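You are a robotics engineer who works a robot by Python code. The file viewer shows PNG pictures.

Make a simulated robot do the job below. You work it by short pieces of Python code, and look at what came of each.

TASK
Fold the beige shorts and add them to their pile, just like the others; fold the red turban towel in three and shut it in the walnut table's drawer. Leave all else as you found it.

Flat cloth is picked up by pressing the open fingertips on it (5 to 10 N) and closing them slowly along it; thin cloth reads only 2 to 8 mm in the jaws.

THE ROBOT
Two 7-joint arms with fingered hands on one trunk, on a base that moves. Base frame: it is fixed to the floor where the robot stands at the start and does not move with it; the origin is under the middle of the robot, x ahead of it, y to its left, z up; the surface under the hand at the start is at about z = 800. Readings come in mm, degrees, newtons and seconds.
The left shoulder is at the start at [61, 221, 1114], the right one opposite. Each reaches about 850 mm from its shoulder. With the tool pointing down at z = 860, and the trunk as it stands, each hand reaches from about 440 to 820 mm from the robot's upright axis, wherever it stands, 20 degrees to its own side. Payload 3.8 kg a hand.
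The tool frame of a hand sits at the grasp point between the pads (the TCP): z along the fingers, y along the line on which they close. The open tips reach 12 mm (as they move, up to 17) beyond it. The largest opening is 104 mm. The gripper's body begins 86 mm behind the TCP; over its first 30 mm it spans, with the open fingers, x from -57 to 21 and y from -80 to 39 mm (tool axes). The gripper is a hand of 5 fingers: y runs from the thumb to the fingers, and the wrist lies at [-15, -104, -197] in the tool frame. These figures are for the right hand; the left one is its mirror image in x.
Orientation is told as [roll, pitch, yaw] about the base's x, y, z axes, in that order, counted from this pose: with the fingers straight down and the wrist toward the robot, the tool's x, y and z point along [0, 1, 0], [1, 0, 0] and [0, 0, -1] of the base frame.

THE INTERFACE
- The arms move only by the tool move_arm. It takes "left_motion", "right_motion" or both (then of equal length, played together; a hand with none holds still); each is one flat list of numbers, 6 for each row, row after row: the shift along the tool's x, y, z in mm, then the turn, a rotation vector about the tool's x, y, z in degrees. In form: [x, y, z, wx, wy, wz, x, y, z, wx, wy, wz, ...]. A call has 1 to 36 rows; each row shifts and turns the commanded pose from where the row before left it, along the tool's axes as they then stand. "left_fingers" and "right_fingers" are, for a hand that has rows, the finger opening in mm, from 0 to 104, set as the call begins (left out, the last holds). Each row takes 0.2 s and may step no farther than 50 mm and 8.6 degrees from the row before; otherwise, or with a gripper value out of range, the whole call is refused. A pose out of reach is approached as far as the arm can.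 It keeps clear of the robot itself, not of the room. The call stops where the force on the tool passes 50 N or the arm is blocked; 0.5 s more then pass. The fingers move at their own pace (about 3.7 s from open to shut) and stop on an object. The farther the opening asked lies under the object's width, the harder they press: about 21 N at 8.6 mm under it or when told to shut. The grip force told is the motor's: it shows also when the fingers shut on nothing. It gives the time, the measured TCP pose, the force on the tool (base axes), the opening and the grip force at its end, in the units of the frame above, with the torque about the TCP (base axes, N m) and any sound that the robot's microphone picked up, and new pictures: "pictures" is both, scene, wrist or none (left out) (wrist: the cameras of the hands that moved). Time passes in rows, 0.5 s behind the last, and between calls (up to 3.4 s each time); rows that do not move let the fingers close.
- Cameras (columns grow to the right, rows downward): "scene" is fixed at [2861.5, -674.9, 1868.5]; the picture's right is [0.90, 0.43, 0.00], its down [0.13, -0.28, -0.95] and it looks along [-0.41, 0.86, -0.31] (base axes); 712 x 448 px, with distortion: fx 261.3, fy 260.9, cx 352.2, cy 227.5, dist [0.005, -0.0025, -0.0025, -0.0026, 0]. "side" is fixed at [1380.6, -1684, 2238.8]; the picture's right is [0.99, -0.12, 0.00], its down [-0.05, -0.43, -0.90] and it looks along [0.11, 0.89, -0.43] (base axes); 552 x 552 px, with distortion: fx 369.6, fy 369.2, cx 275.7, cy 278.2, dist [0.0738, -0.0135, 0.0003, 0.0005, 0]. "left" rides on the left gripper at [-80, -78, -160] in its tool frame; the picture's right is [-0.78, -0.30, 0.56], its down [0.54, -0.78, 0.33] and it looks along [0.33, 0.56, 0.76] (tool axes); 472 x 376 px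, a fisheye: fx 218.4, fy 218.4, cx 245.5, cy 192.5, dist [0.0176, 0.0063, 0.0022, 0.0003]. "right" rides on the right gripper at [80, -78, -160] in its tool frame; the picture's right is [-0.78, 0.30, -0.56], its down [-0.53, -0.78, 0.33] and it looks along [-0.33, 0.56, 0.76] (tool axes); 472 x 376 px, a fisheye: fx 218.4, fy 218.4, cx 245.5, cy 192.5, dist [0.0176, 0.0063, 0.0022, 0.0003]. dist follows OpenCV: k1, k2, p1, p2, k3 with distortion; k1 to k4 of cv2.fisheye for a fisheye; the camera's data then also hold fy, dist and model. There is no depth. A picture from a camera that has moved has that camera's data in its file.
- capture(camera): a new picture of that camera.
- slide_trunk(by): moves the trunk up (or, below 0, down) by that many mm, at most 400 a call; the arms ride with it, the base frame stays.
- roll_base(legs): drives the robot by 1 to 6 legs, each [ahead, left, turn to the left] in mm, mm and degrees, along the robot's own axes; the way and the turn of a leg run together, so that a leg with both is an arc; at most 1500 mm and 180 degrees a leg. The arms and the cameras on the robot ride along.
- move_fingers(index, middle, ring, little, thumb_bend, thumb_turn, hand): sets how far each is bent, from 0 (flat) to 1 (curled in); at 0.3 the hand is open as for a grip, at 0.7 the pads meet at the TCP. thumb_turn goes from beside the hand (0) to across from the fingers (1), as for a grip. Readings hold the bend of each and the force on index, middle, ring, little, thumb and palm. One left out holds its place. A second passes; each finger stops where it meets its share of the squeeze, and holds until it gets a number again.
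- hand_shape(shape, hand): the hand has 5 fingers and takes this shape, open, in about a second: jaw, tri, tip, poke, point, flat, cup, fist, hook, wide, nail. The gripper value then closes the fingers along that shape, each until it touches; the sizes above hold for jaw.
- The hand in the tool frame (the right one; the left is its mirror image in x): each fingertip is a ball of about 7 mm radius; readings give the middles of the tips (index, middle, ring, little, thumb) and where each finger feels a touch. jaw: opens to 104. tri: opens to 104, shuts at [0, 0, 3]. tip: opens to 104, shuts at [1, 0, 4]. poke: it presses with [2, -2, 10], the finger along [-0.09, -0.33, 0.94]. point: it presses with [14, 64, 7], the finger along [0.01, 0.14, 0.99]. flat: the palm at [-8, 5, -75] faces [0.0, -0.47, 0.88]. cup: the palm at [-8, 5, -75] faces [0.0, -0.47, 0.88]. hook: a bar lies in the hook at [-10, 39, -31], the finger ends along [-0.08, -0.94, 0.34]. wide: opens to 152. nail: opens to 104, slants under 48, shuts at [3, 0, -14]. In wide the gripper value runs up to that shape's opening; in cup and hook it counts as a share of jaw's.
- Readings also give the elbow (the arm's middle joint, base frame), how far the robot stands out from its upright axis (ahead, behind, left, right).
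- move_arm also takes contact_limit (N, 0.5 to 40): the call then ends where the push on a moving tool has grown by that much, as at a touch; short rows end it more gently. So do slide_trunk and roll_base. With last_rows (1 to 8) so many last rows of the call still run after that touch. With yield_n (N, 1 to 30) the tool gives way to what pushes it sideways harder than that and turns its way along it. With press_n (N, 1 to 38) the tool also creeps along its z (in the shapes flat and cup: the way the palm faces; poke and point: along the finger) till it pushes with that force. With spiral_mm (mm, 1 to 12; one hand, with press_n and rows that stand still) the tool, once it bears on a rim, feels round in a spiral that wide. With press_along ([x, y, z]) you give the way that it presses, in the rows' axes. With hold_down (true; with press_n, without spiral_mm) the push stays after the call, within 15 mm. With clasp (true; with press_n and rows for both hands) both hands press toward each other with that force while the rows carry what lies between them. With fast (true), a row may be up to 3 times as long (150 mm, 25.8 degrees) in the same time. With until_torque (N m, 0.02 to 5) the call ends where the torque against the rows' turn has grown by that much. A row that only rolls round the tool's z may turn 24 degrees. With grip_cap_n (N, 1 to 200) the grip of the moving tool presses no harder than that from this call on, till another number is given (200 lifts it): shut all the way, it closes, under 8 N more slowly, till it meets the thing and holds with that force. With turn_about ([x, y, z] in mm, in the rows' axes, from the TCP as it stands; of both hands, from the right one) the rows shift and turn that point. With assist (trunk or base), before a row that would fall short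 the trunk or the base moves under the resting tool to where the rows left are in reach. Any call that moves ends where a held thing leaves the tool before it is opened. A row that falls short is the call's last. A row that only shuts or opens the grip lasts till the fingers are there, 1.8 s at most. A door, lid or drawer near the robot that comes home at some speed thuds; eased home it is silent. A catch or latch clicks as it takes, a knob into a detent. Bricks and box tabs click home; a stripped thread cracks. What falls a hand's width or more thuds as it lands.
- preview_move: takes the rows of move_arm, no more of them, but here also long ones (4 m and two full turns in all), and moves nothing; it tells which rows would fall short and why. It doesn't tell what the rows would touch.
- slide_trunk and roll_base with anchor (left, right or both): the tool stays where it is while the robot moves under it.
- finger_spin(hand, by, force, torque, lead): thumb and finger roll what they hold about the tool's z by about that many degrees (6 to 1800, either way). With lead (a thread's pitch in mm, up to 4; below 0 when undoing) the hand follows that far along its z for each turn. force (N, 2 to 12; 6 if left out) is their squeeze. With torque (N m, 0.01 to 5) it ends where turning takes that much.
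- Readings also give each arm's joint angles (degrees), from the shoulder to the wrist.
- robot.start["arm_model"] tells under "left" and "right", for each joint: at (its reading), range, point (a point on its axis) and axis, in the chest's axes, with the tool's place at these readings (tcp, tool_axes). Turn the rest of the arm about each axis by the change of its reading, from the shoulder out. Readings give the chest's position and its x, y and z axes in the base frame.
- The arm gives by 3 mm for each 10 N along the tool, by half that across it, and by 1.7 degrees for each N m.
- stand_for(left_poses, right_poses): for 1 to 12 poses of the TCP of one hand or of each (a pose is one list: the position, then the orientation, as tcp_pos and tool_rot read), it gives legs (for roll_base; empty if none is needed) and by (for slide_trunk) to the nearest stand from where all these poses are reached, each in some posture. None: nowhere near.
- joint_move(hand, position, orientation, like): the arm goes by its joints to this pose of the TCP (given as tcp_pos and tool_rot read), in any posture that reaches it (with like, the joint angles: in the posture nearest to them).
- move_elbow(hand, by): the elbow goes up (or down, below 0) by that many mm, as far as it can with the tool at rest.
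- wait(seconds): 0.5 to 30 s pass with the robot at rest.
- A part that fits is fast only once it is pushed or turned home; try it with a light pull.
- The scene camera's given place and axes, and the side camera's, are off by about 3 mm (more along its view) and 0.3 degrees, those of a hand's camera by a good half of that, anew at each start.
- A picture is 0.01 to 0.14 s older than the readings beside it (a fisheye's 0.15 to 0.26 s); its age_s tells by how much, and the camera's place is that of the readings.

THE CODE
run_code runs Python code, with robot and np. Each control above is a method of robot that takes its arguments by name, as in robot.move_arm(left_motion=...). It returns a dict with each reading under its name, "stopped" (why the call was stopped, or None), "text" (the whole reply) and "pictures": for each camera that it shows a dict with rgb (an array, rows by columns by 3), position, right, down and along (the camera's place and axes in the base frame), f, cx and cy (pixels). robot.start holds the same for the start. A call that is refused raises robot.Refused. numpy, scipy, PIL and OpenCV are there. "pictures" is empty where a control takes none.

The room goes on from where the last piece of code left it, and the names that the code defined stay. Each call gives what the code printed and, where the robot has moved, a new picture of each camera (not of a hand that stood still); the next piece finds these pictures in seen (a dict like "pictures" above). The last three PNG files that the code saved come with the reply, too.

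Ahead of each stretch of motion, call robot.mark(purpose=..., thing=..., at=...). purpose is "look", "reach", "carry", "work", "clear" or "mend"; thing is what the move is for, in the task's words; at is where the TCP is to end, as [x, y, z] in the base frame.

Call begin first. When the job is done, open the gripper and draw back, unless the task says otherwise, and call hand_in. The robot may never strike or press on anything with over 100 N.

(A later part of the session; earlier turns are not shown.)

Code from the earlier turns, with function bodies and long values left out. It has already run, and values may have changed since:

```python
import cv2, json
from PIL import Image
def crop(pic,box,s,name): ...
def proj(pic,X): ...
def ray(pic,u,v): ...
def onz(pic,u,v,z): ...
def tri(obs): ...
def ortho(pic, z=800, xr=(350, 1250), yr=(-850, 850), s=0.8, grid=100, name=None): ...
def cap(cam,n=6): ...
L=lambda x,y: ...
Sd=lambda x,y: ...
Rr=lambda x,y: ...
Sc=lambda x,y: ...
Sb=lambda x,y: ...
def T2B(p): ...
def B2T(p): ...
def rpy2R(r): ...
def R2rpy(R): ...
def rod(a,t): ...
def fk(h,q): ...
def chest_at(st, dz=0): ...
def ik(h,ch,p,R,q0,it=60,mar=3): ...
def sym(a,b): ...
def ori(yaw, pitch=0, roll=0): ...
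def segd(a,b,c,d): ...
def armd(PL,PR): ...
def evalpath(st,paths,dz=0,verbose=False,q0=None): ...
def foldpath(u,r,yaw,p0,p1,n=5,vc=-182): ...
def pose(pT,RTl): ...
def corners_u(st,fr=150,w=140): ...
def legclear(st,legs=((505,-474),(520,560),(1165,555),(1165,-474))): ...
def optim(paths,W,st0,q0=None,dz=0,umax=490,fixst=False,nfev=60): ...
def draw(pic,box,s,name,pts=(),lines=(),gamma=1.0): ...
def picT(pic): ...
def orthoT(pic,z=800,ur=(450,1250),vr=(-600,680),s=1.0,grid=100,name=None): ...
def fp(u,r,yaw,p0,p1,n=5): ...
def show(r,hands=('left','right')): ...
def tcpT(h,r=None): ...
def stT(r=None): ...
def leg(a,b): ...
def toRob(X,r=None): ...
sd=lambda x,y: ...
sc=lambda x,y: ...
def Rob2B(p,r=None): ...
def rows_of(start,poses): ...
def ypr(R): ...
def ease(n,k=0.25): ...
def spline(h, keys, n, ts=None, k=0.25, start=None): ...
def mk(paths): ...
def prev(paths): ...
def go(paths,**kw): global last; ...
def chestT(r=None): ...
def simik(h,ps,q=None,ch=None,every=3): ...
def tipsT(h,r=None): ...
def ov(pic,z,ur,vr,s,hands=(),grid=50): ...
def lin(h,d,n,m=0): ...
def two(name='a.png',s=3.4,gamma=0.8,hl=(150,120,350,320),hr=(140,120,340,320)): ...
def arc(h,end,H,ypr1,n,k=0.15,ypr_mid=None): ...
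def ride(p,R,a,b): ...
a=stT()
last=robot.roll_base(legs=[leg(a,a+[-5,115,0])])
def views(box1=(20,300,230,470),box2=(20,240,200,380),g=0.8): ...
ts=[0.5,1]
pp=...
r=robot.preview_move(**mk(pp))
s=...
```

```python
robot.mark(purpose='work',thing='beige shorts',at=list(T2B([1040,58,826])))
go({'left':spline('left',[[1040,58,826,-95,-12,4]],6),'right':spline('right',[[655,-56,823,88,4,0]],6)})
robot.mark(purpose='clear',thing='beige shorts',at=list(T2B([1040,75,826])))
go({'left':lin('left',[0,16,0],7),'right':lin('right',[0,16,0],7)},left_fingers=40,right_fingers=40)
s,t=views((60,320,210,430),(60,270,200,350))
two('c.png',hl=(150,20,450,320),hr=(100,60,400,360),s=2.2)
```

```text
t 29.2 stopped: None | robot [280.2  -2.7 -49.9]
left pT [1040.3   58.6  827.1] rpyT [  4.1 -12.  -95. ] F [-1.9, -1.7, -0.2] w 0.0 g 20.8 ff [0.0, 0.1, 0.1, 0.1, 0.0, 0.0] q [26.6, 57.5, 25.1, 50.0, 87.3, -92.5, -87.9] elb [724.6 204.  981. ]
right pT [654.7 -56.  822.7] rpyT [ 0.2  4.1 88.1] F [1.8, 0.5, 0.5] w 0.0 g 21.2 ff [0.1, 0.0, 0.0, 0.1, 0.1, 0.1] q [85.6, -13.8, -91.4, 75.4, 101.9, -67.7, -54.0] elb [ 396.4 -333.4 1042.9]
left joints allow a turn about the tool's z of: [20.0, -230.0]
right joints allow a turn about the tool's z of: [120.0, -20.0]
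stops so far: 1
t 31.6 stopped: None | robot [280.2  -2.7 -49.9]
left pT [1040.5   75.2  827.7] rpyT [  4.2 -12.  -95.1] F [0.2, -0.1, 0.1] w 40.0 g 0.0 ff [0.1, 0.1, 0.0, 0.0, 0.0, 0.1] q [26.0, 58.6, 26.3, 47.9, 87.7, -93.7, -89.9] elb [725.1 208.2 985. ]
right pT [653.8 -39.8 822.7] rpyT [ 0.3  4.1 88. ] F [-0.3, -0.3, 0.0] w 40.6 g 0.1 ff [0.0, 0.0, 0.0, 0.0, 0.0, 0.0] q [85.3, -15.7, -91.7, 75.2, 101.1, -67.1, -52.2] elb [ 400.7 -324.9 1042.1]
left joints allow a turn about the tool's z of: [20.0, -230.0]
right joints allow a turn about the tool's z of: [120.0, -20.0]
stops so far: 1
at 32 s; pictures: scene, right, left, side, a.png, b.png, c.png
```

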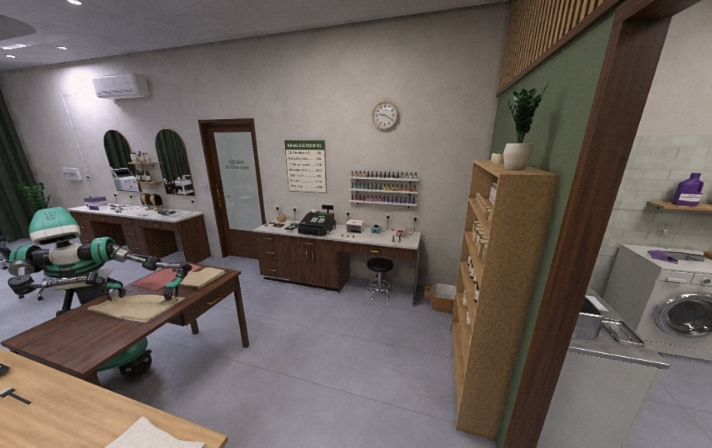

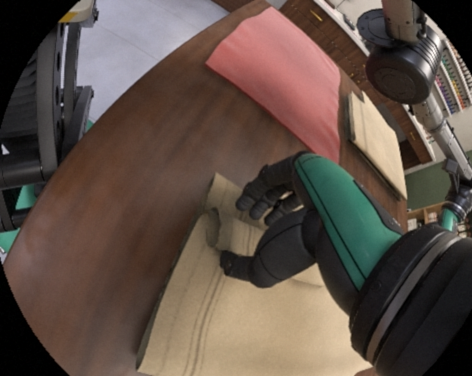

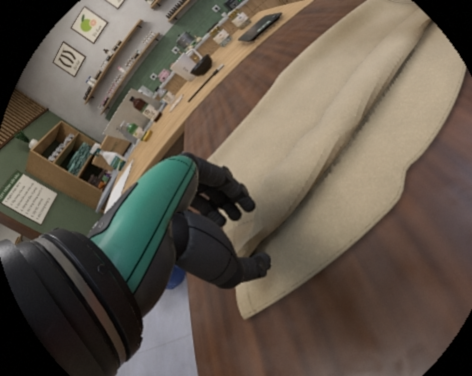

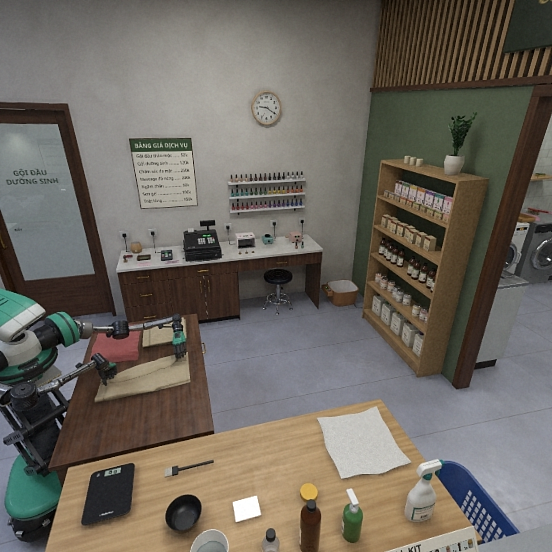

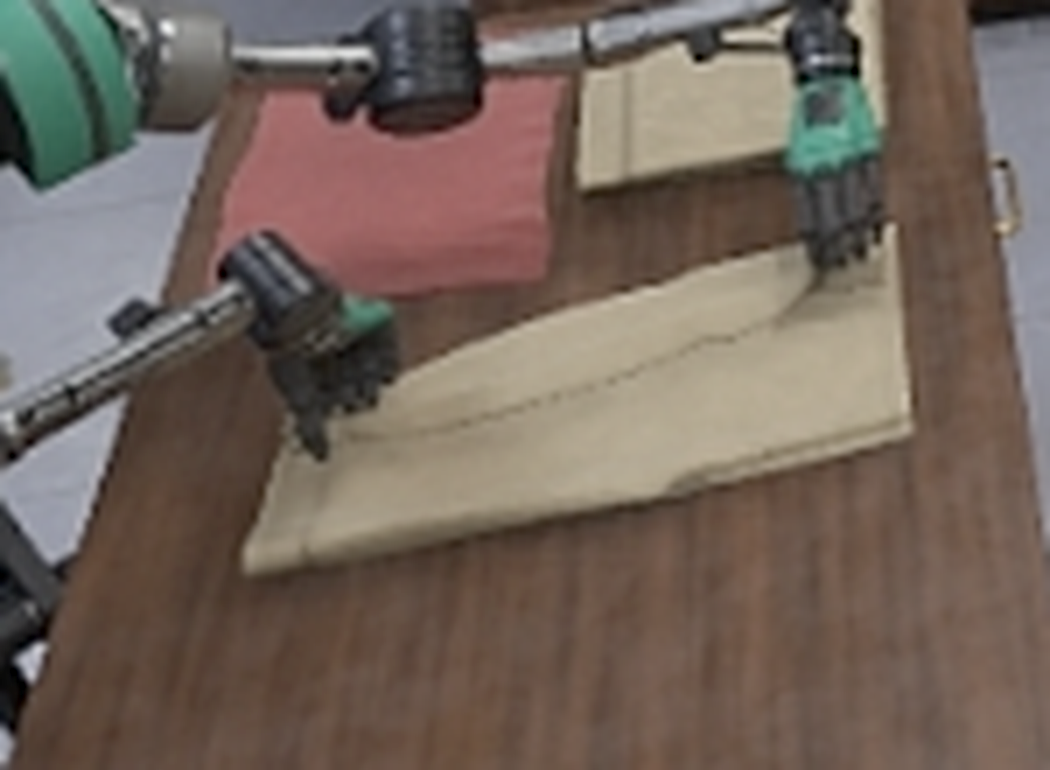

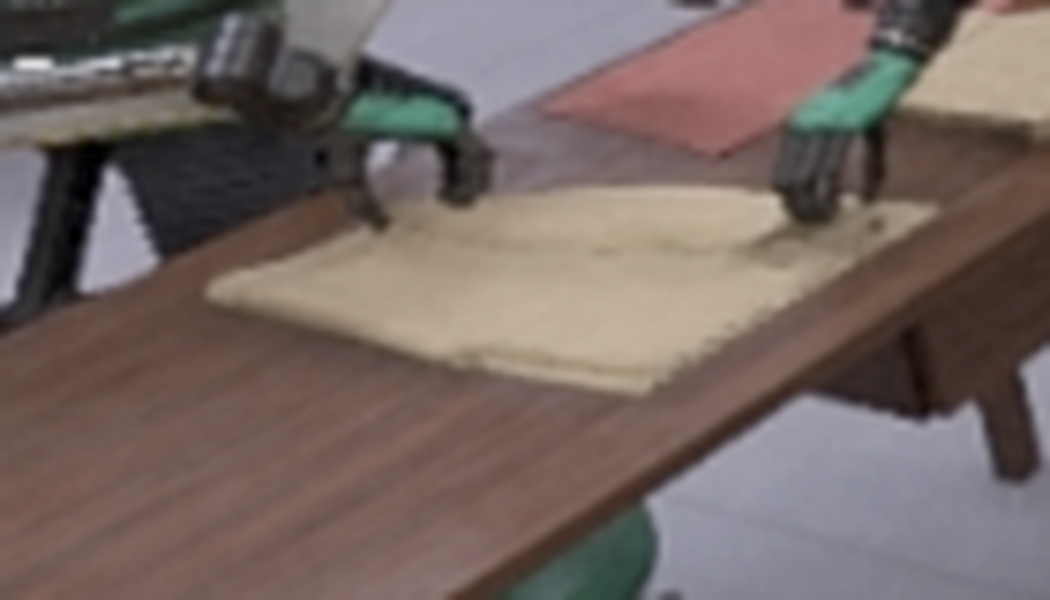

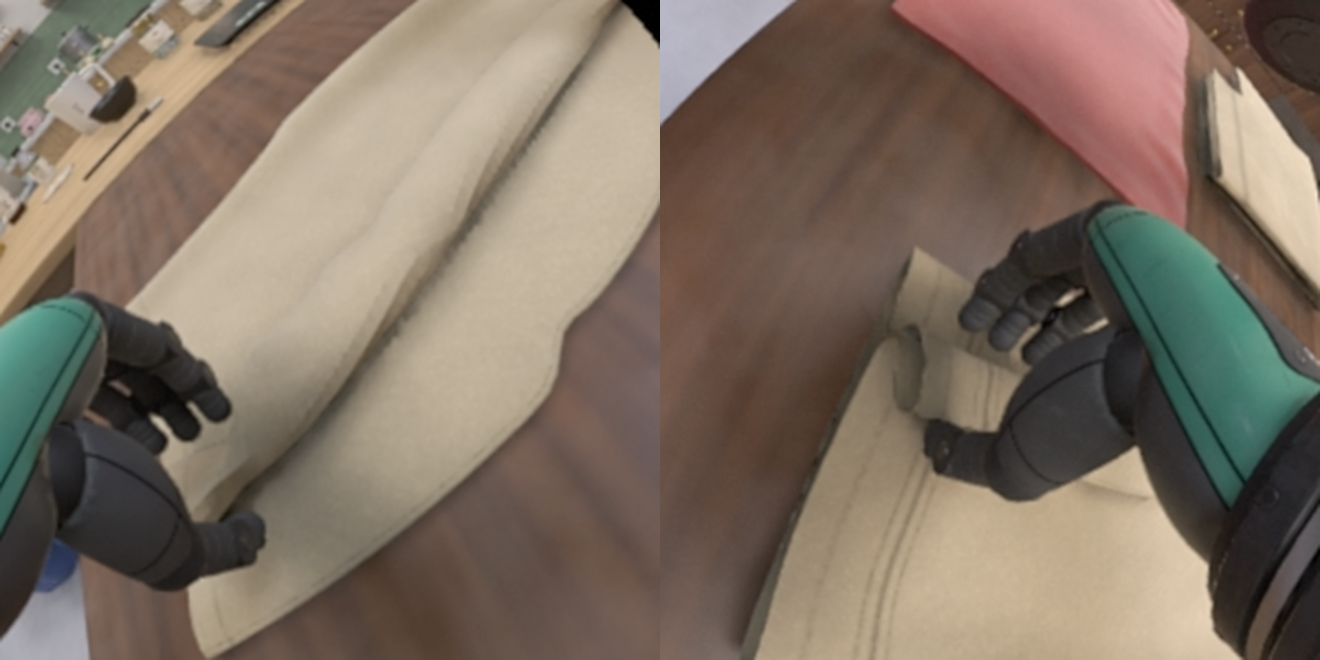

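```python
S4={c:cap(c,6) for c in ['left','right','side']}
def enh(im,lo=110,hi=215):
    return np.clip((im.astype(float)-lo)/(hi-lo)*255,0,255).astype(np.uint8)
def ortho2(pics,zs,ur,vr,s,name='a.png',grid=50,hands=(),e=None):
    ims=[]
    for p,z in zip(pics,zs):
        q=dict(p)
        if e:
            lab=cv2.cvtColor(p['rgb'],cv2.COLOR_RGB2LAB);lab[...,0]=cv2.createCLAHE(e,(6,6)).apply(lab[...,0]);q['rgb']=cv2.cvtColor(lab,cv2.COLOR_LAB2RGB)
        ims.append(ov(q,z,ur,vr,s,hands,grid))
    Image.fromarray(np.hstack(ims)).save(name)
ortho2([S4['side'],S4['left'],S4['right']],[802,803,805],(580,1130),(-220,160),1.3,hands=['left','right'],e=3)
for h in ('left','right'):print(tipsT(h))
```

```text
[[1031.4   48.   828.3]
 [1049.4   46.2  829.9]
 [1064.3   46.   834.9]
 [1080.4   44.8  849.7]
 [1042.8  101.8  819.1]]
[[648.1 -13.7 817.1]
 [665.  -13.3 816.3]
 [681.7 -13.6 819.2]
 [697.2 -11.4 832.9]
 [652.2 -68.  821.6]]
at 32 s; pictures: a.png
```

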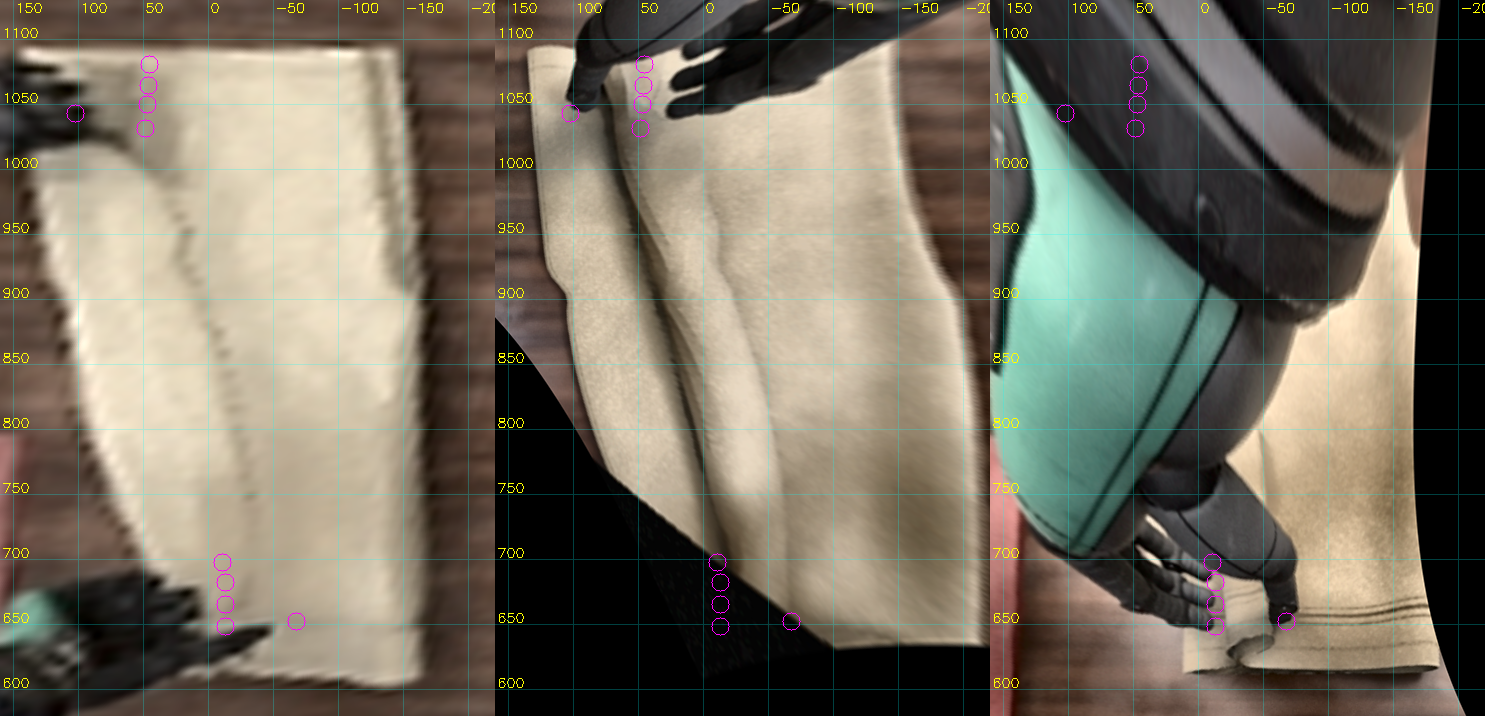

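```python
def tipkey(tip,off,y,p,r=0):
    return list(np.array(tip,float)-ori(y,p,r)@np.array(off,float))+[y,p,r]
oL=(3,42,4.3);oR=(0.5,-43,3)
kL=[tipkey([1020,30,842],oL,-90,-3,2),tipkey([968,-22,838],oL,-82,13),tipkey([965,-26,818],oL,-80,15)]
kR=[tipkey([675,-74,832],oR,84,-3),tipkey([728,-78,832],oR,76,-14),tipkey([732,-78,820],oR,75,-15)]
pp={'left':spline('left',kL,12),'right':spline('right',kR,12)}
eL=tipkey([930,118,808],oL,-80,15);eR=tipkey([700,45,812],oR,75,-15)
eL2=tipkey([925,135,850],oL,-80,12);eR2=tipkey([697,60,850],oR,72,-15)
full={'left':pp['left']+spline('left',[eL,eL2],14,start=pp['left'][-1]),'right':pp['right']+spline('right',[eR,eR2],14,start=pp['right'][-1])}
prev(full);simik('left',full['left']);simik('right',full['right'])
```

```text
right hand would fall short: row 18, 19, 20, 21, 22 (row 18: joint 2 at its end (1 is at the shoulder); short by 9.0 mm and 0.0 degrees; no clear posture reaches the last pose from here; it does with the base 71.0 mm ahead and 71.0 to the left; it does with the tool turned by [15.0, -3.0, 0.0] degrees about the base axes; with assist the robot looks for a place from which the rows are in reach)
left fingertips at the last pose, as now bent (base frame): [[884.0, 274.0, 854.0], [900.0, 279.0, 854.0], [916.0, 282.0, 857.0], [933.0, 283.0, 869.0], [873.0, 326.0, 866.0]]
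right fingertips at the last pose, as now bent (base frame): [[688.0, 225.0, 868.0], [705.0, 222.0, 868.0], [721.0, 218.0, 871.0], [735.0, 215.0, 886.0], [685.0, 171.0, 855.0]]
left 0 [1037.   75.  831.] q [ 23.  59.  27.  51.  88. -93. -87.] e 0.0 elb [721. 214. 983.]
left 3 [1014.   71.  845.] q [ 11.  59.  32.  68.  85. -91. -71.] e 0.0 elb [703. 239. 978.]
left 6 [981.  42. 850.] q [  4.  60.  31.  83.  81. -89. -54.] e 0.0 elb [695. 253. 981.]
left 9 [958.  16. 850.] q [  3.  64.  25.  90.  79. -87. -40.] e 0.0 elb [701. 256. 994.]
left 12 [953.  21. 832.] q [ -1.  64.  25.  91.  78. -85. -39.] e 0.0 elb [696. 262. 994.]
left 15 [941.  71. 826.] q [-12.  59.  39.  94.  77. -88. -44.] e 0.0 elb [667. 283. 980.]
left 18 [929. 121. 823.] q [-20.  54.  50.  96.  77. -91. -50.] e 0.0 elb [640. 299. 971.]
left 21 [920. 156. 823.] q [-24.  51.  56.  96.  78. -93. -54.] e 0.0 elb [622. 310. 969.]
left 24 [916. 172. 856.] q [-27.  51.  63.  97.  81. -97. -55.] e 0.0 elb [617. 316. 974.]
left 25 [915. 174. 863.] q [-27.  51.  64.  97.  82. -97. -55.] e 0.0 elb [617. 317. 976.]
right 0 [657. -38. 825.] q [ 85. -16. -91.  75. 101. -67. -52.] e 0.1 elb [ 401. -324. 1040.]
right 3 [678. -32. 837.] q [ 82. -17. -87.  71. 102. -66. -54.] e 0.1 elb [ 401. -318. 1030.]
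right 6 [711. -34. 843.] q [ 79. -18. -83.  63. 104. -65. -59.] e 0.1 elb [ 403. -307. 1020.]
right 9 [738. -38. 845.] q [ 77. -21. -80.  56. 105. -63. -62.] e 0.1 elb [ 406. -295. 1014.]
right 12 [741. -31. 833.] q [ 76. -21. -81.  55. 106. -61. -63.] e 0.3 elb [ 405. -291. 1009.]
right 15 [728.  13. 829.] q [ 79. -21. -90.  61. 111. -51. -58.] e 4.1 elb [ 408. -294. 1018.]
right 18 [716.  57. 826.] q [ 75. -21. -90.  68. 102. -47. -50.] e 13.3 elb [ 403. -288. 1002.]
right 21 [711.  85. 826.] q [ 68. -21. -87.  71.  91. -48. -45.] e 23.4 elb [ 395. -278.  977.]
right 24 [710.  97. 858.] q [ 69. -21. -84.  74.  84. -50. -35.] e 35.3 elb [ 396. -280.  981.]
right 25 [710.  99. 864.] q [ 70. -21. -84.  75.  84. -49. -34.] e 35.4 elb [ 398. -282.  985.]
at 32 s; pictures: scene, side
```

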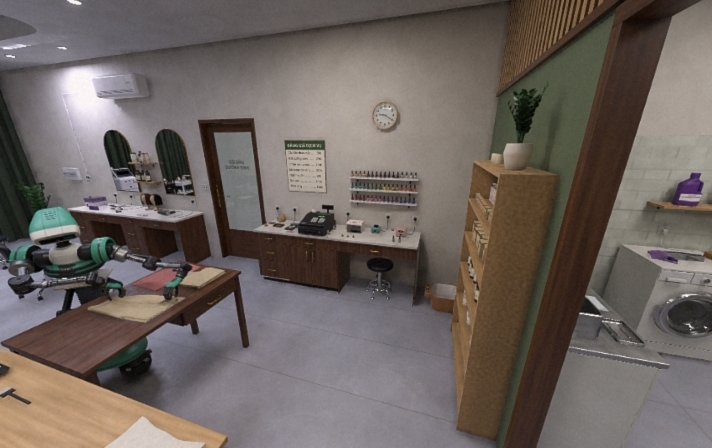

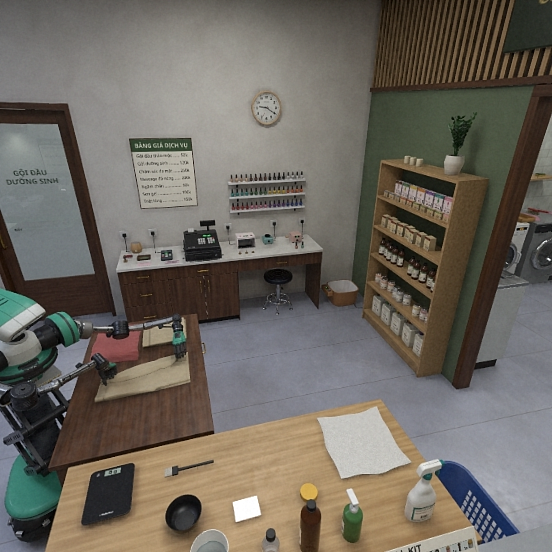

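```python
oR=(0.5,-32,3.2)
kR=[tipkey([672,-74,832],oR,84,-6),tipkey([718,-80,832],oR,80,-25),tipkey([722,-80,820],oR,80,-27)]
pp={'left':spline('left',kL,12),'right':spline('right',kR,12)}
eR=tipkey([692,42,812],oR,80,-30);eR2=tipkey([688,55,845],oR,80,-33)
full={'left':pp['left']+spline('left',[eL,eL2],14,start=pp['left'][-1]),'right':pp['right']+spline('right',[eR,eR2],14,start=pp['right'][-1])}
r=prev(full)
if 'every row' in r['text']:
    robot.mark(purpose='mend',thing='beige shorts',at=list(T2B(kL[-1][:3])))
    go(pp,left_fingers=70,right_fingers=48)
    for h in ('left','right'):print(tipsT(h))
    two('c.png',hl=(150,60,450,360),hr=(100,60,400,360),s=2.2)
else: simik('right',full['right'])
```

```text
every row is in reach
left fingertips at the last pose, as now bent (base frame): [[884.0, 274.0, 854.0], [900.0, 279.0, 854.0], [916.0, 282.0, 857.0], [933.0, 283.0, 869.0], [873.0, 326.0, 866.0]]
right fingertips at the last pose, as now bent (base frame): [[670.0, 201.0, 877.0], [687.0, 200.0, 878.0], [703.0, 198.0, 880.0], [717.0, 192.0, 894.0], [674.0, 154.0, 848.0]]
t 34.5 stopped: None | robot [280.1  -2.7 -49.9]
left pT [954.5  12.7 833.1] rpyT [ -0.4  15.3 -80.1] F [0.0, -0.1, 0.0] w 70.5 g 0.1 ff [0.1, 0.0, 0.1, 0.0, 0.0, 0.0] q [6.7, 59.9, 22.6, 90.6, 73.1, -89.7, -39.0] elb [697.7 244.3 975.1]
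right pT [727.9 -53.3 837.5] rpyT [ -0.2 -27.1  79.9] F [-0.3, 0.0, 0.3] w 47.3 g 0.1 ff [0.0, 0.0, 0.1, 0.0, 0.1, 0.0] q [76.2, -15.5, -84.5, 53.5, 127.1, -61.9, -80.9] elb [ 392.1 -315.5 1004.1]
left joints allow a turn about the tool's z of: [70.0, -110.0]
right joints allow a turn about the tool's z of: [50.0, -10.0]
stops so far: 1
[[ 955.1  -27.1  818.3]
 [ 971.8  -24.1  817.8]
 [ 989.2  -22.5  821.7]
 [1003.3  -23.7  833.9]
 [ 947.8   54.2  841.8]]
[[727.4 -23.3 847.6]
 [744.  -26.2 848.4]
 [759.8 -30.1 851. ]
 [774.  -36.9 863.4]
 [722.9 -80.  820. ]]
at 35 s; pictures: scene, right, left, side, c.png
```

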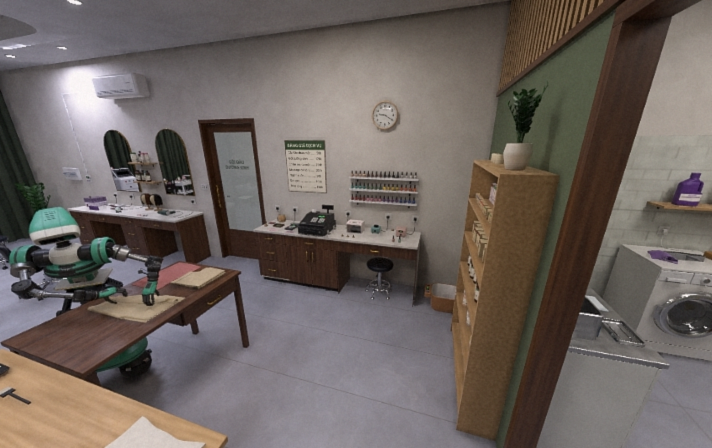

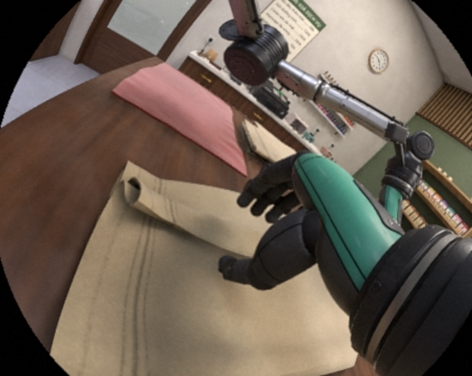

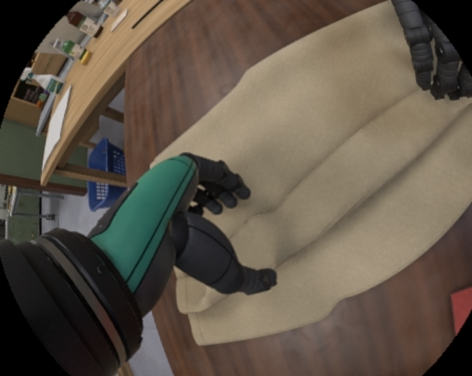

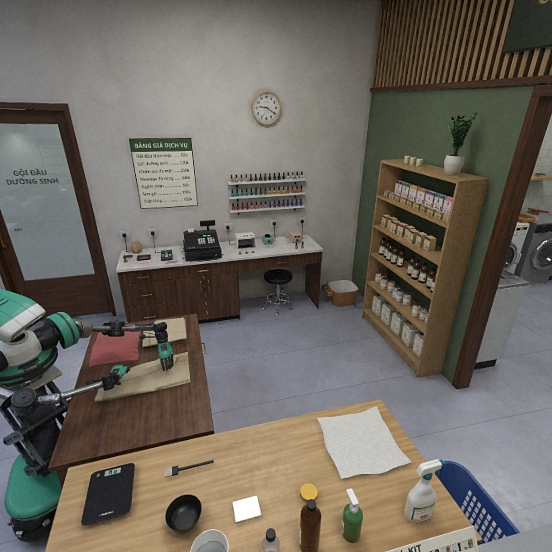

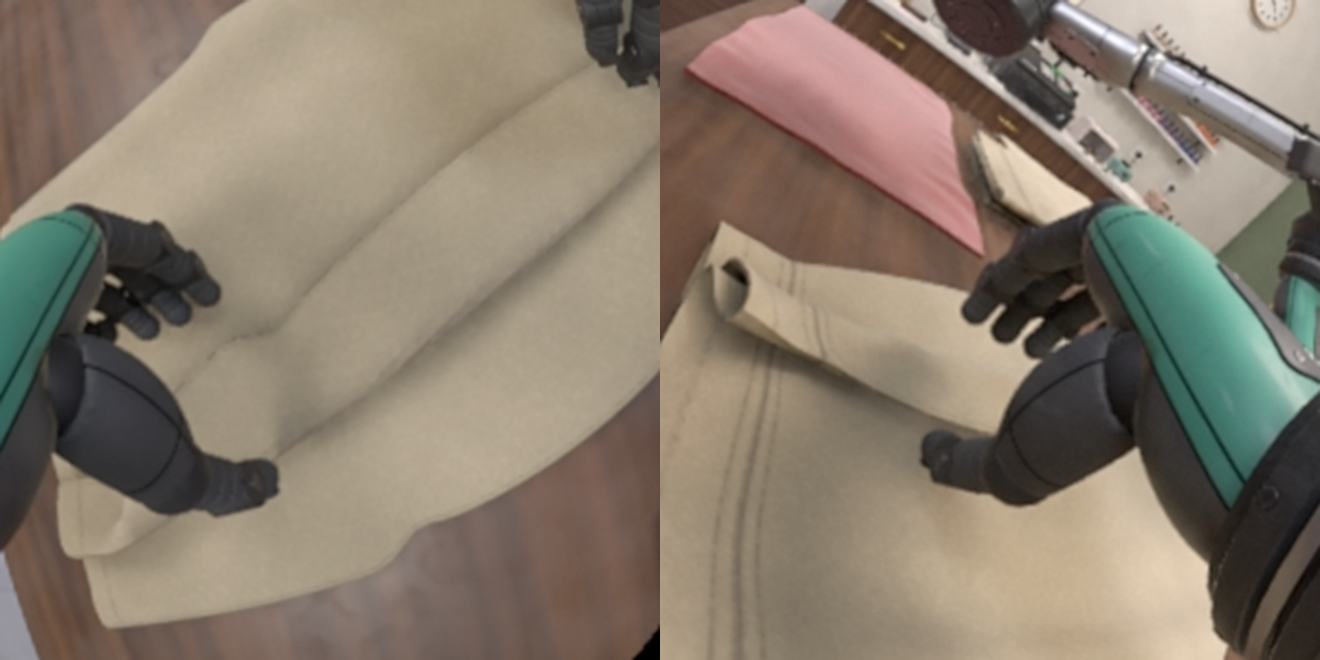

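```python
go({'left':lin('left',[0,4,-5],2,5),'right':lin('right',[0,2,-4],2,5)},press_n=2.5)
for h in ('left','right'):print(tipsT(h))
```

```text
t 36.2 stopped: None | robot [280.2  -2.7 -49.9]
left pT [955.   17.7 822.1] rpyT [ -0.4  15.2 -80.1] F [0.2, -0.4, 1.3] w 70.5 g 0.0 ff [0.0, 0.0, 0.0, 0.0, 0.1, 0.0] q [5.3, 58.9, 23.4, 90.1, 72.6, -88.7, -40.4] elb [694.  245.8 971. ]
right pT [727.4 -49.1 828.5] rpyT [ -0.3 -27.   79.9] F [0.0, -0.6, 0.2] w 47.3 g 0.1 ff [0.0, 0.1, 0.1, 0.1, 0.1, 0.1] q [75.1, -16.1, -84.8, 52.7, 126.5, -61.5, -81.6] elb [ 392.5 -311.8 1000. ]
left joints allow a turn about the tool's z of: [70.0, -110.0]
right joints allow a turn about the tool's z of: [50.0, -10.0]
stops so far: 1
[[ 955.6  -22.1  807.3]
 [ 972.3  -19.2  806.9]
 [ 989.7  -17.5  810.7]
 [1003.8  -18.8  823. ]
 [ 948.3   59.2  830.7]]
[[727.  -19.  838.6]
 [743.6 -22.  839.3]
 [759.4 -25.9 842. ]
 [773.6 -32.7 854.5]
 [722.5 -75.8 811.1]]
at 36 s; pictures: scene, right, left, side
```

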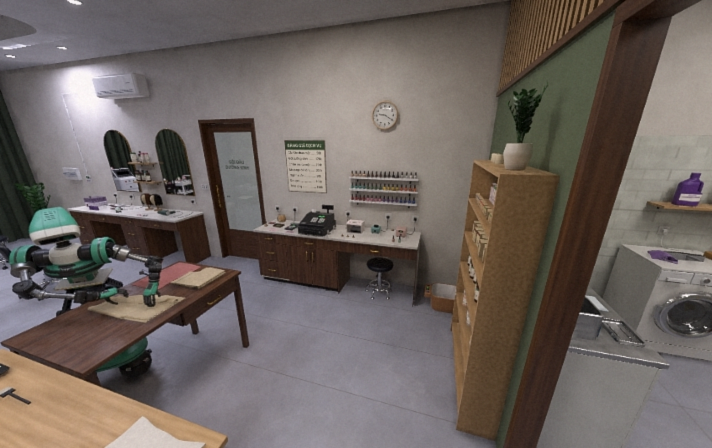

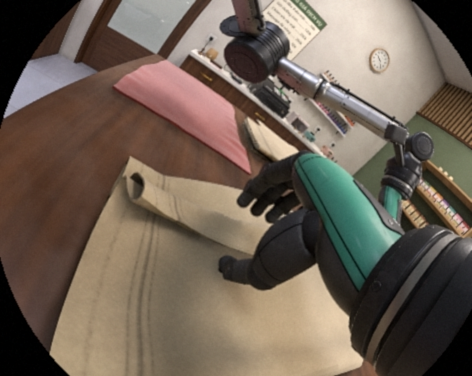

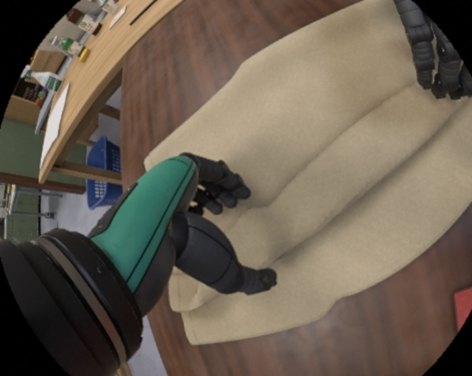

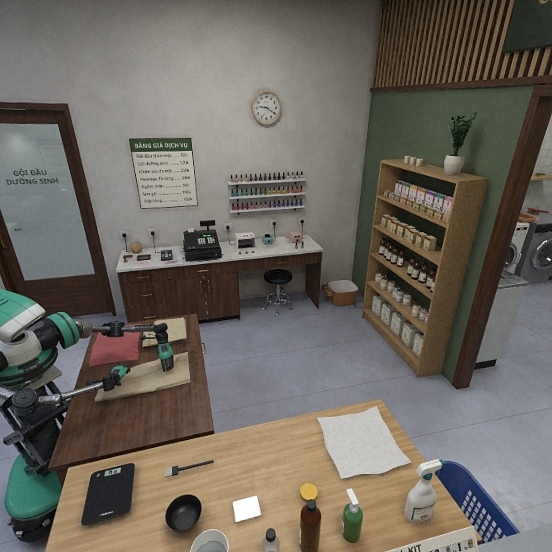

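```python
robot.mark(purpose='mend',thing='beige shorts',at=list(T2B([925,165,862])))
pL=tcpT('left')[0];pR=tcpT('right')[0]
kL2=[list(pL+[-1,4,2])+[-80,15,0],list(pL+[-16,70,2.5])+[-80,15,0],list(pL+[-27,120,4])+[-80,15,0],list(pL+[-31,142,38])+[-80,15,0]]
kR2=[list(pR+[-1,4,0])+[80,-27,0],list(pR+[-15,58,0.5])+[80,-28,0],list(pR+[-25,100,2.5])+[80,-29,0],list(pR+[-30,118,36])+[80,-32,0]]
ts=[0.06,0.45,0.78,1]
pp={'left':spline('left',kL2,18,ts),'right':spline('right',kR2,18,ts)}
r=prev(pp)
if 'every row' in r['text']:
    go(pp);s,t=views((60,320,210,430),(60,270,200,350))
    S4={c:cap(c,3) for c in ['left','right']}
    ortho2([s,S4['left'],S4['right']],[802,803,805],(580,1130),(-220,160),1.3,name='c.png',e=2)
```

```text
every row is in reach
left fingertips at the last pose, as now bent (base frame): [[899.0, 248.0, 844.0], [915.0, 253.0, 844.0], [932.0, 257.0, 848.0], [946.0, 258.0, 861.0], [879.0, 328.0, 867.0]]
right fingertips at the last pose, as now bent (base frame): [[676.0, 194.0, 878.0], [693.0, 194.0, 878.0], [709.0, 192.0, 881.0], [725.0, 187.0, 893.0], [680.0, 140.0, 845.0]]
t 40.2 stopped: None | robot [280.1  -2.7 -49.9]
left pT [923.2 160.7 859. ] rpyT [  0.1  14.8 -79.9] F [0.0, -0.2, -0.1] w 69.8 g 0.1 ff [0.0, 0.0, 0.0, 0.0, 0.0, 0.0] q [-17.6, 50.8, 58.9, 96.4, 74.9, -101.3, -53.7] elb [632.3 296.8 960. ]
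right pT [697.4  69.4 864.6] rpyT [ -0.2 -32.2  80.4] F [-0.2, -0.3, -0.2] w 48.1 g 0.1 ff [0.1, 0.1, 0.0, 0.0, 0.0, 0.1] q [72.2, -19.4, -87.1, 66.4, 122.3, -48.9, -70.3] elb [ 396.3 -292.   989. ]
left joints allow a turn about the tool's z of: [130.0, -120.0]
right joints allow a turn about the tool's z of: [30.0, -10.0]
stops so far: 1
at 40 s; pictures: scene, right, left, side, a.png, b.png, c.png
```

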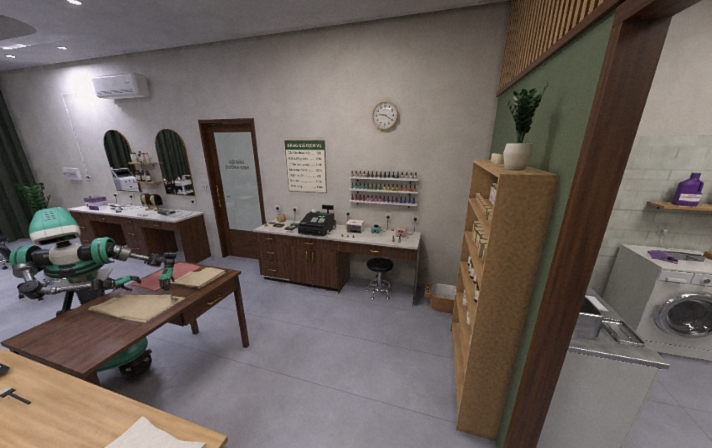

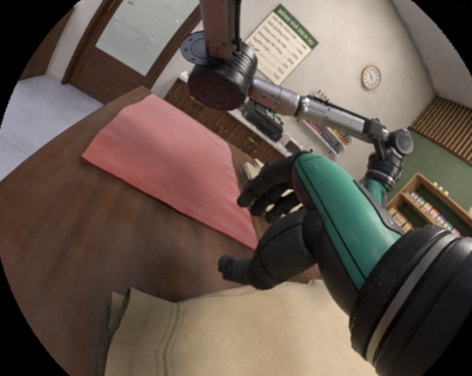

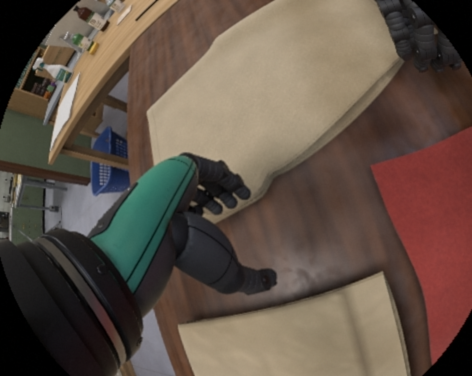

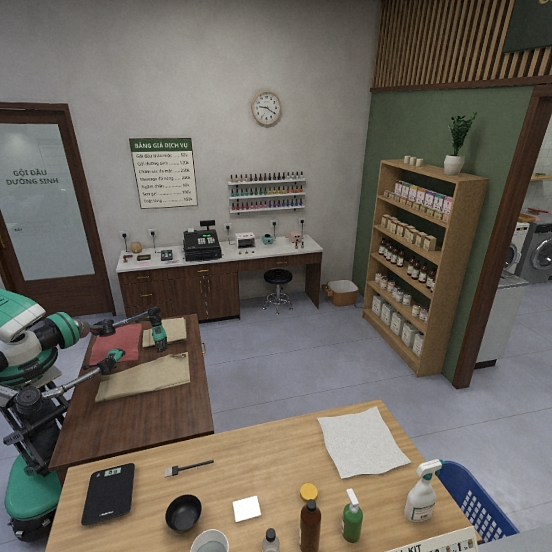

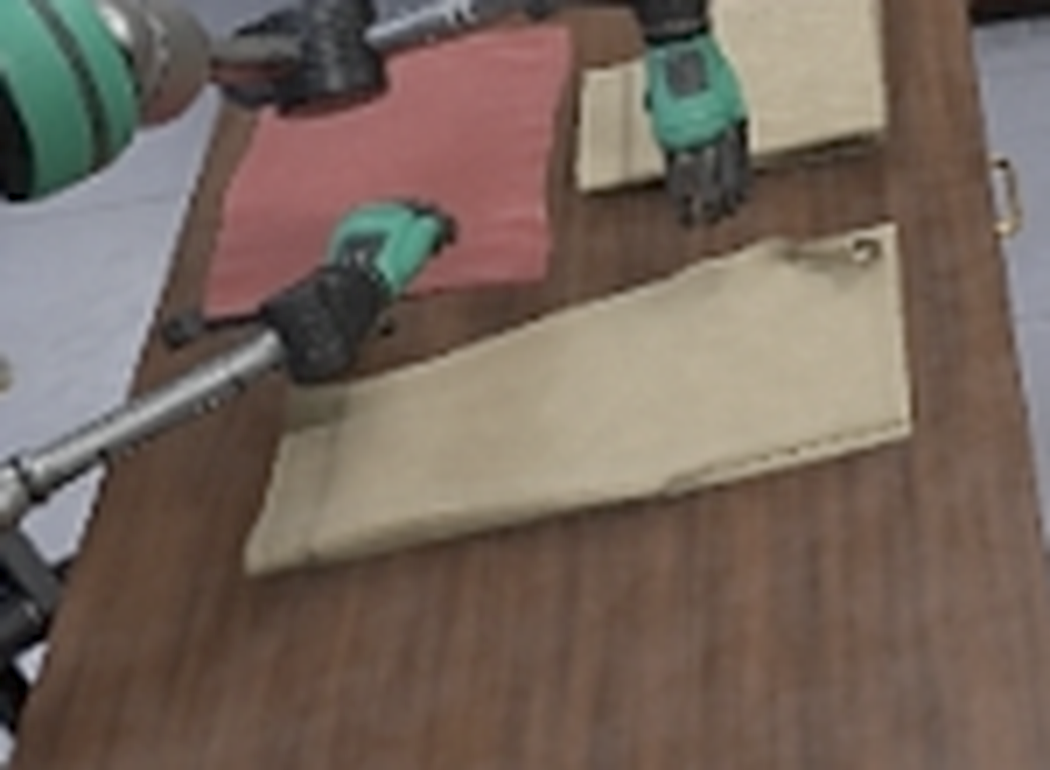

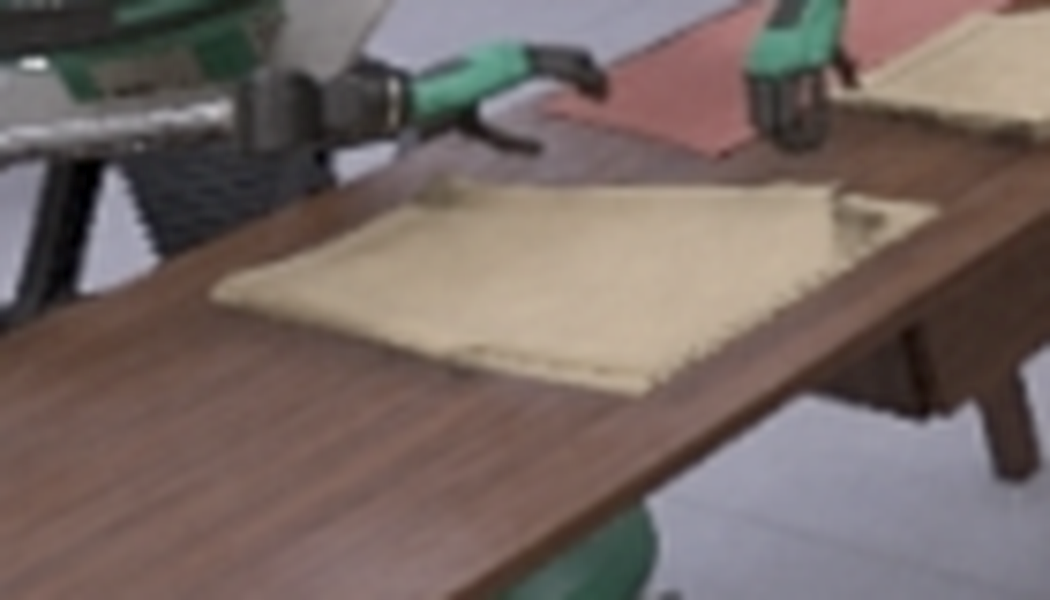

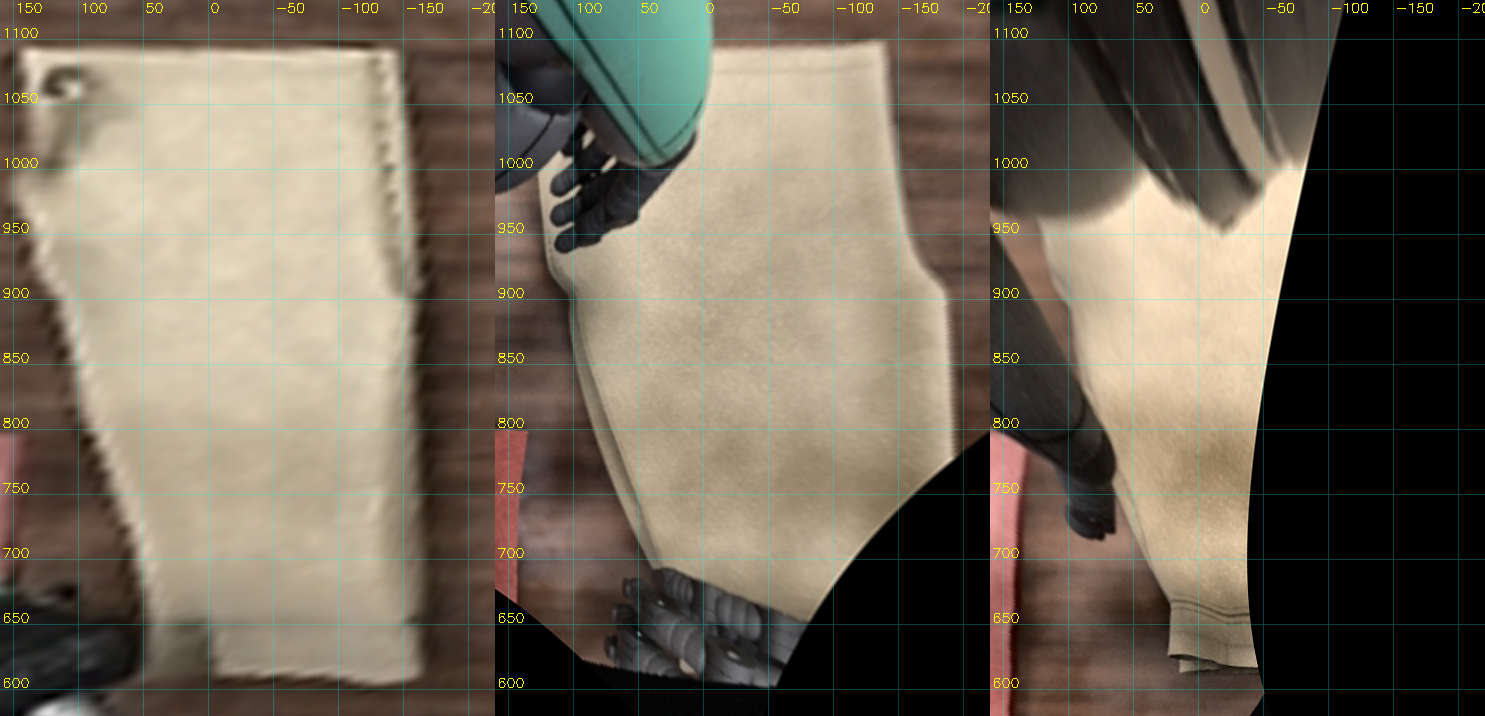

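```python
robot.mark(purpose='mend',thing='beige shorts',at=list(T2B([1035,75,826])))
kL=[tipkey([1005,62,850],oL,-92,15),tipkey([1036,36,828],oL,-100,15),tipkey([1039,38,812],oL,-100,15)]
pp={'left':spline('left',kL,13),'right':spline('right',[[790,-120,890,15,-8,0]],13)}
sw=spline('left',[tipkey([1047,85,809],oL,-100,15),tipkey([1055,128,811],oL,-100,15),tipkey([1057,145,850],oL,-100,13)],10,start=pp['left'][-1])
r=prev({'left':pp['left']+sw,'right':pp['right']+[pp['right'][-1]]*10})
if 'every row' in r['text']:
    go(pp);print(tipsT('left'))
    p=cap('left',3);draw(p,(130,130,380,376),4,'a.png',gamma=0.9)
    ortho2([p],[806],(920,1130),(-50,200),3.5,name='b.png',hands=['left'],e=2)
```

```text
every row is in reach
left fingertips at the last pose, as now bent (base frame): [[1018.0, 290.0, 850.0], [1035.0, 290.0, 850.0], [1052.0, 288.0, 854.0], [1066.0, 284.0, 867.0], [1027.0, 373.0, 870.0]]
right fingertips at the last pose, as now bent (base frame): [[825.0, 9.0, 890.0], [832.0, -7.0, 890.0], [838.0, -22.0, 893.0], [845.0, -36.0, 906.0], [770.0, -21.0, 882.0]]
t 44.2 stopped: None | robot [280.2  -2.7 -49.9]
left pT [1043.1   76.5  827. ] rpyT [  -0.1   15.  -100.1] F [0.1, -0.3, 0.1] w 70.6 g 0.1 ff [0.1, 0.1, 0.1, 0.1, 0.0, 0.0] q [41.4, 68.7, -11.6, 51.8, 84.4, -91.1, -80.4] elb [ 747.5  202.8 1033.1]
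right pT [ 790.2 -119.4  889.6] rpyT [ 0.  -8.  14.8] F [-0.2, -0.4, -0.4] w 48.1 g 0.1 ff [0.0, 0.0, 0.0, 0.0, 0.1, 0.0] q [93.2, -11.0, -90.6, 77.9, 60.4, -49.1, 32.9] elb [ 394.1 -351.  1078.2]
left joints allow a turn about the tool's z of: [20.0, -110.0]
right joints allow a turn about the tool's z of: [50.0, -50.0]
stops so far: 1
[[1030.1   38.8  812.3]
 [1046.8   35.8  812. ]
 [1063.7   31.4  815.9]
 [1076.5   25.5  828.3]
 [1051.1  117.8  835.5]]
at 44 s; pictures: scene, right, left, side, a.png, b.png
```

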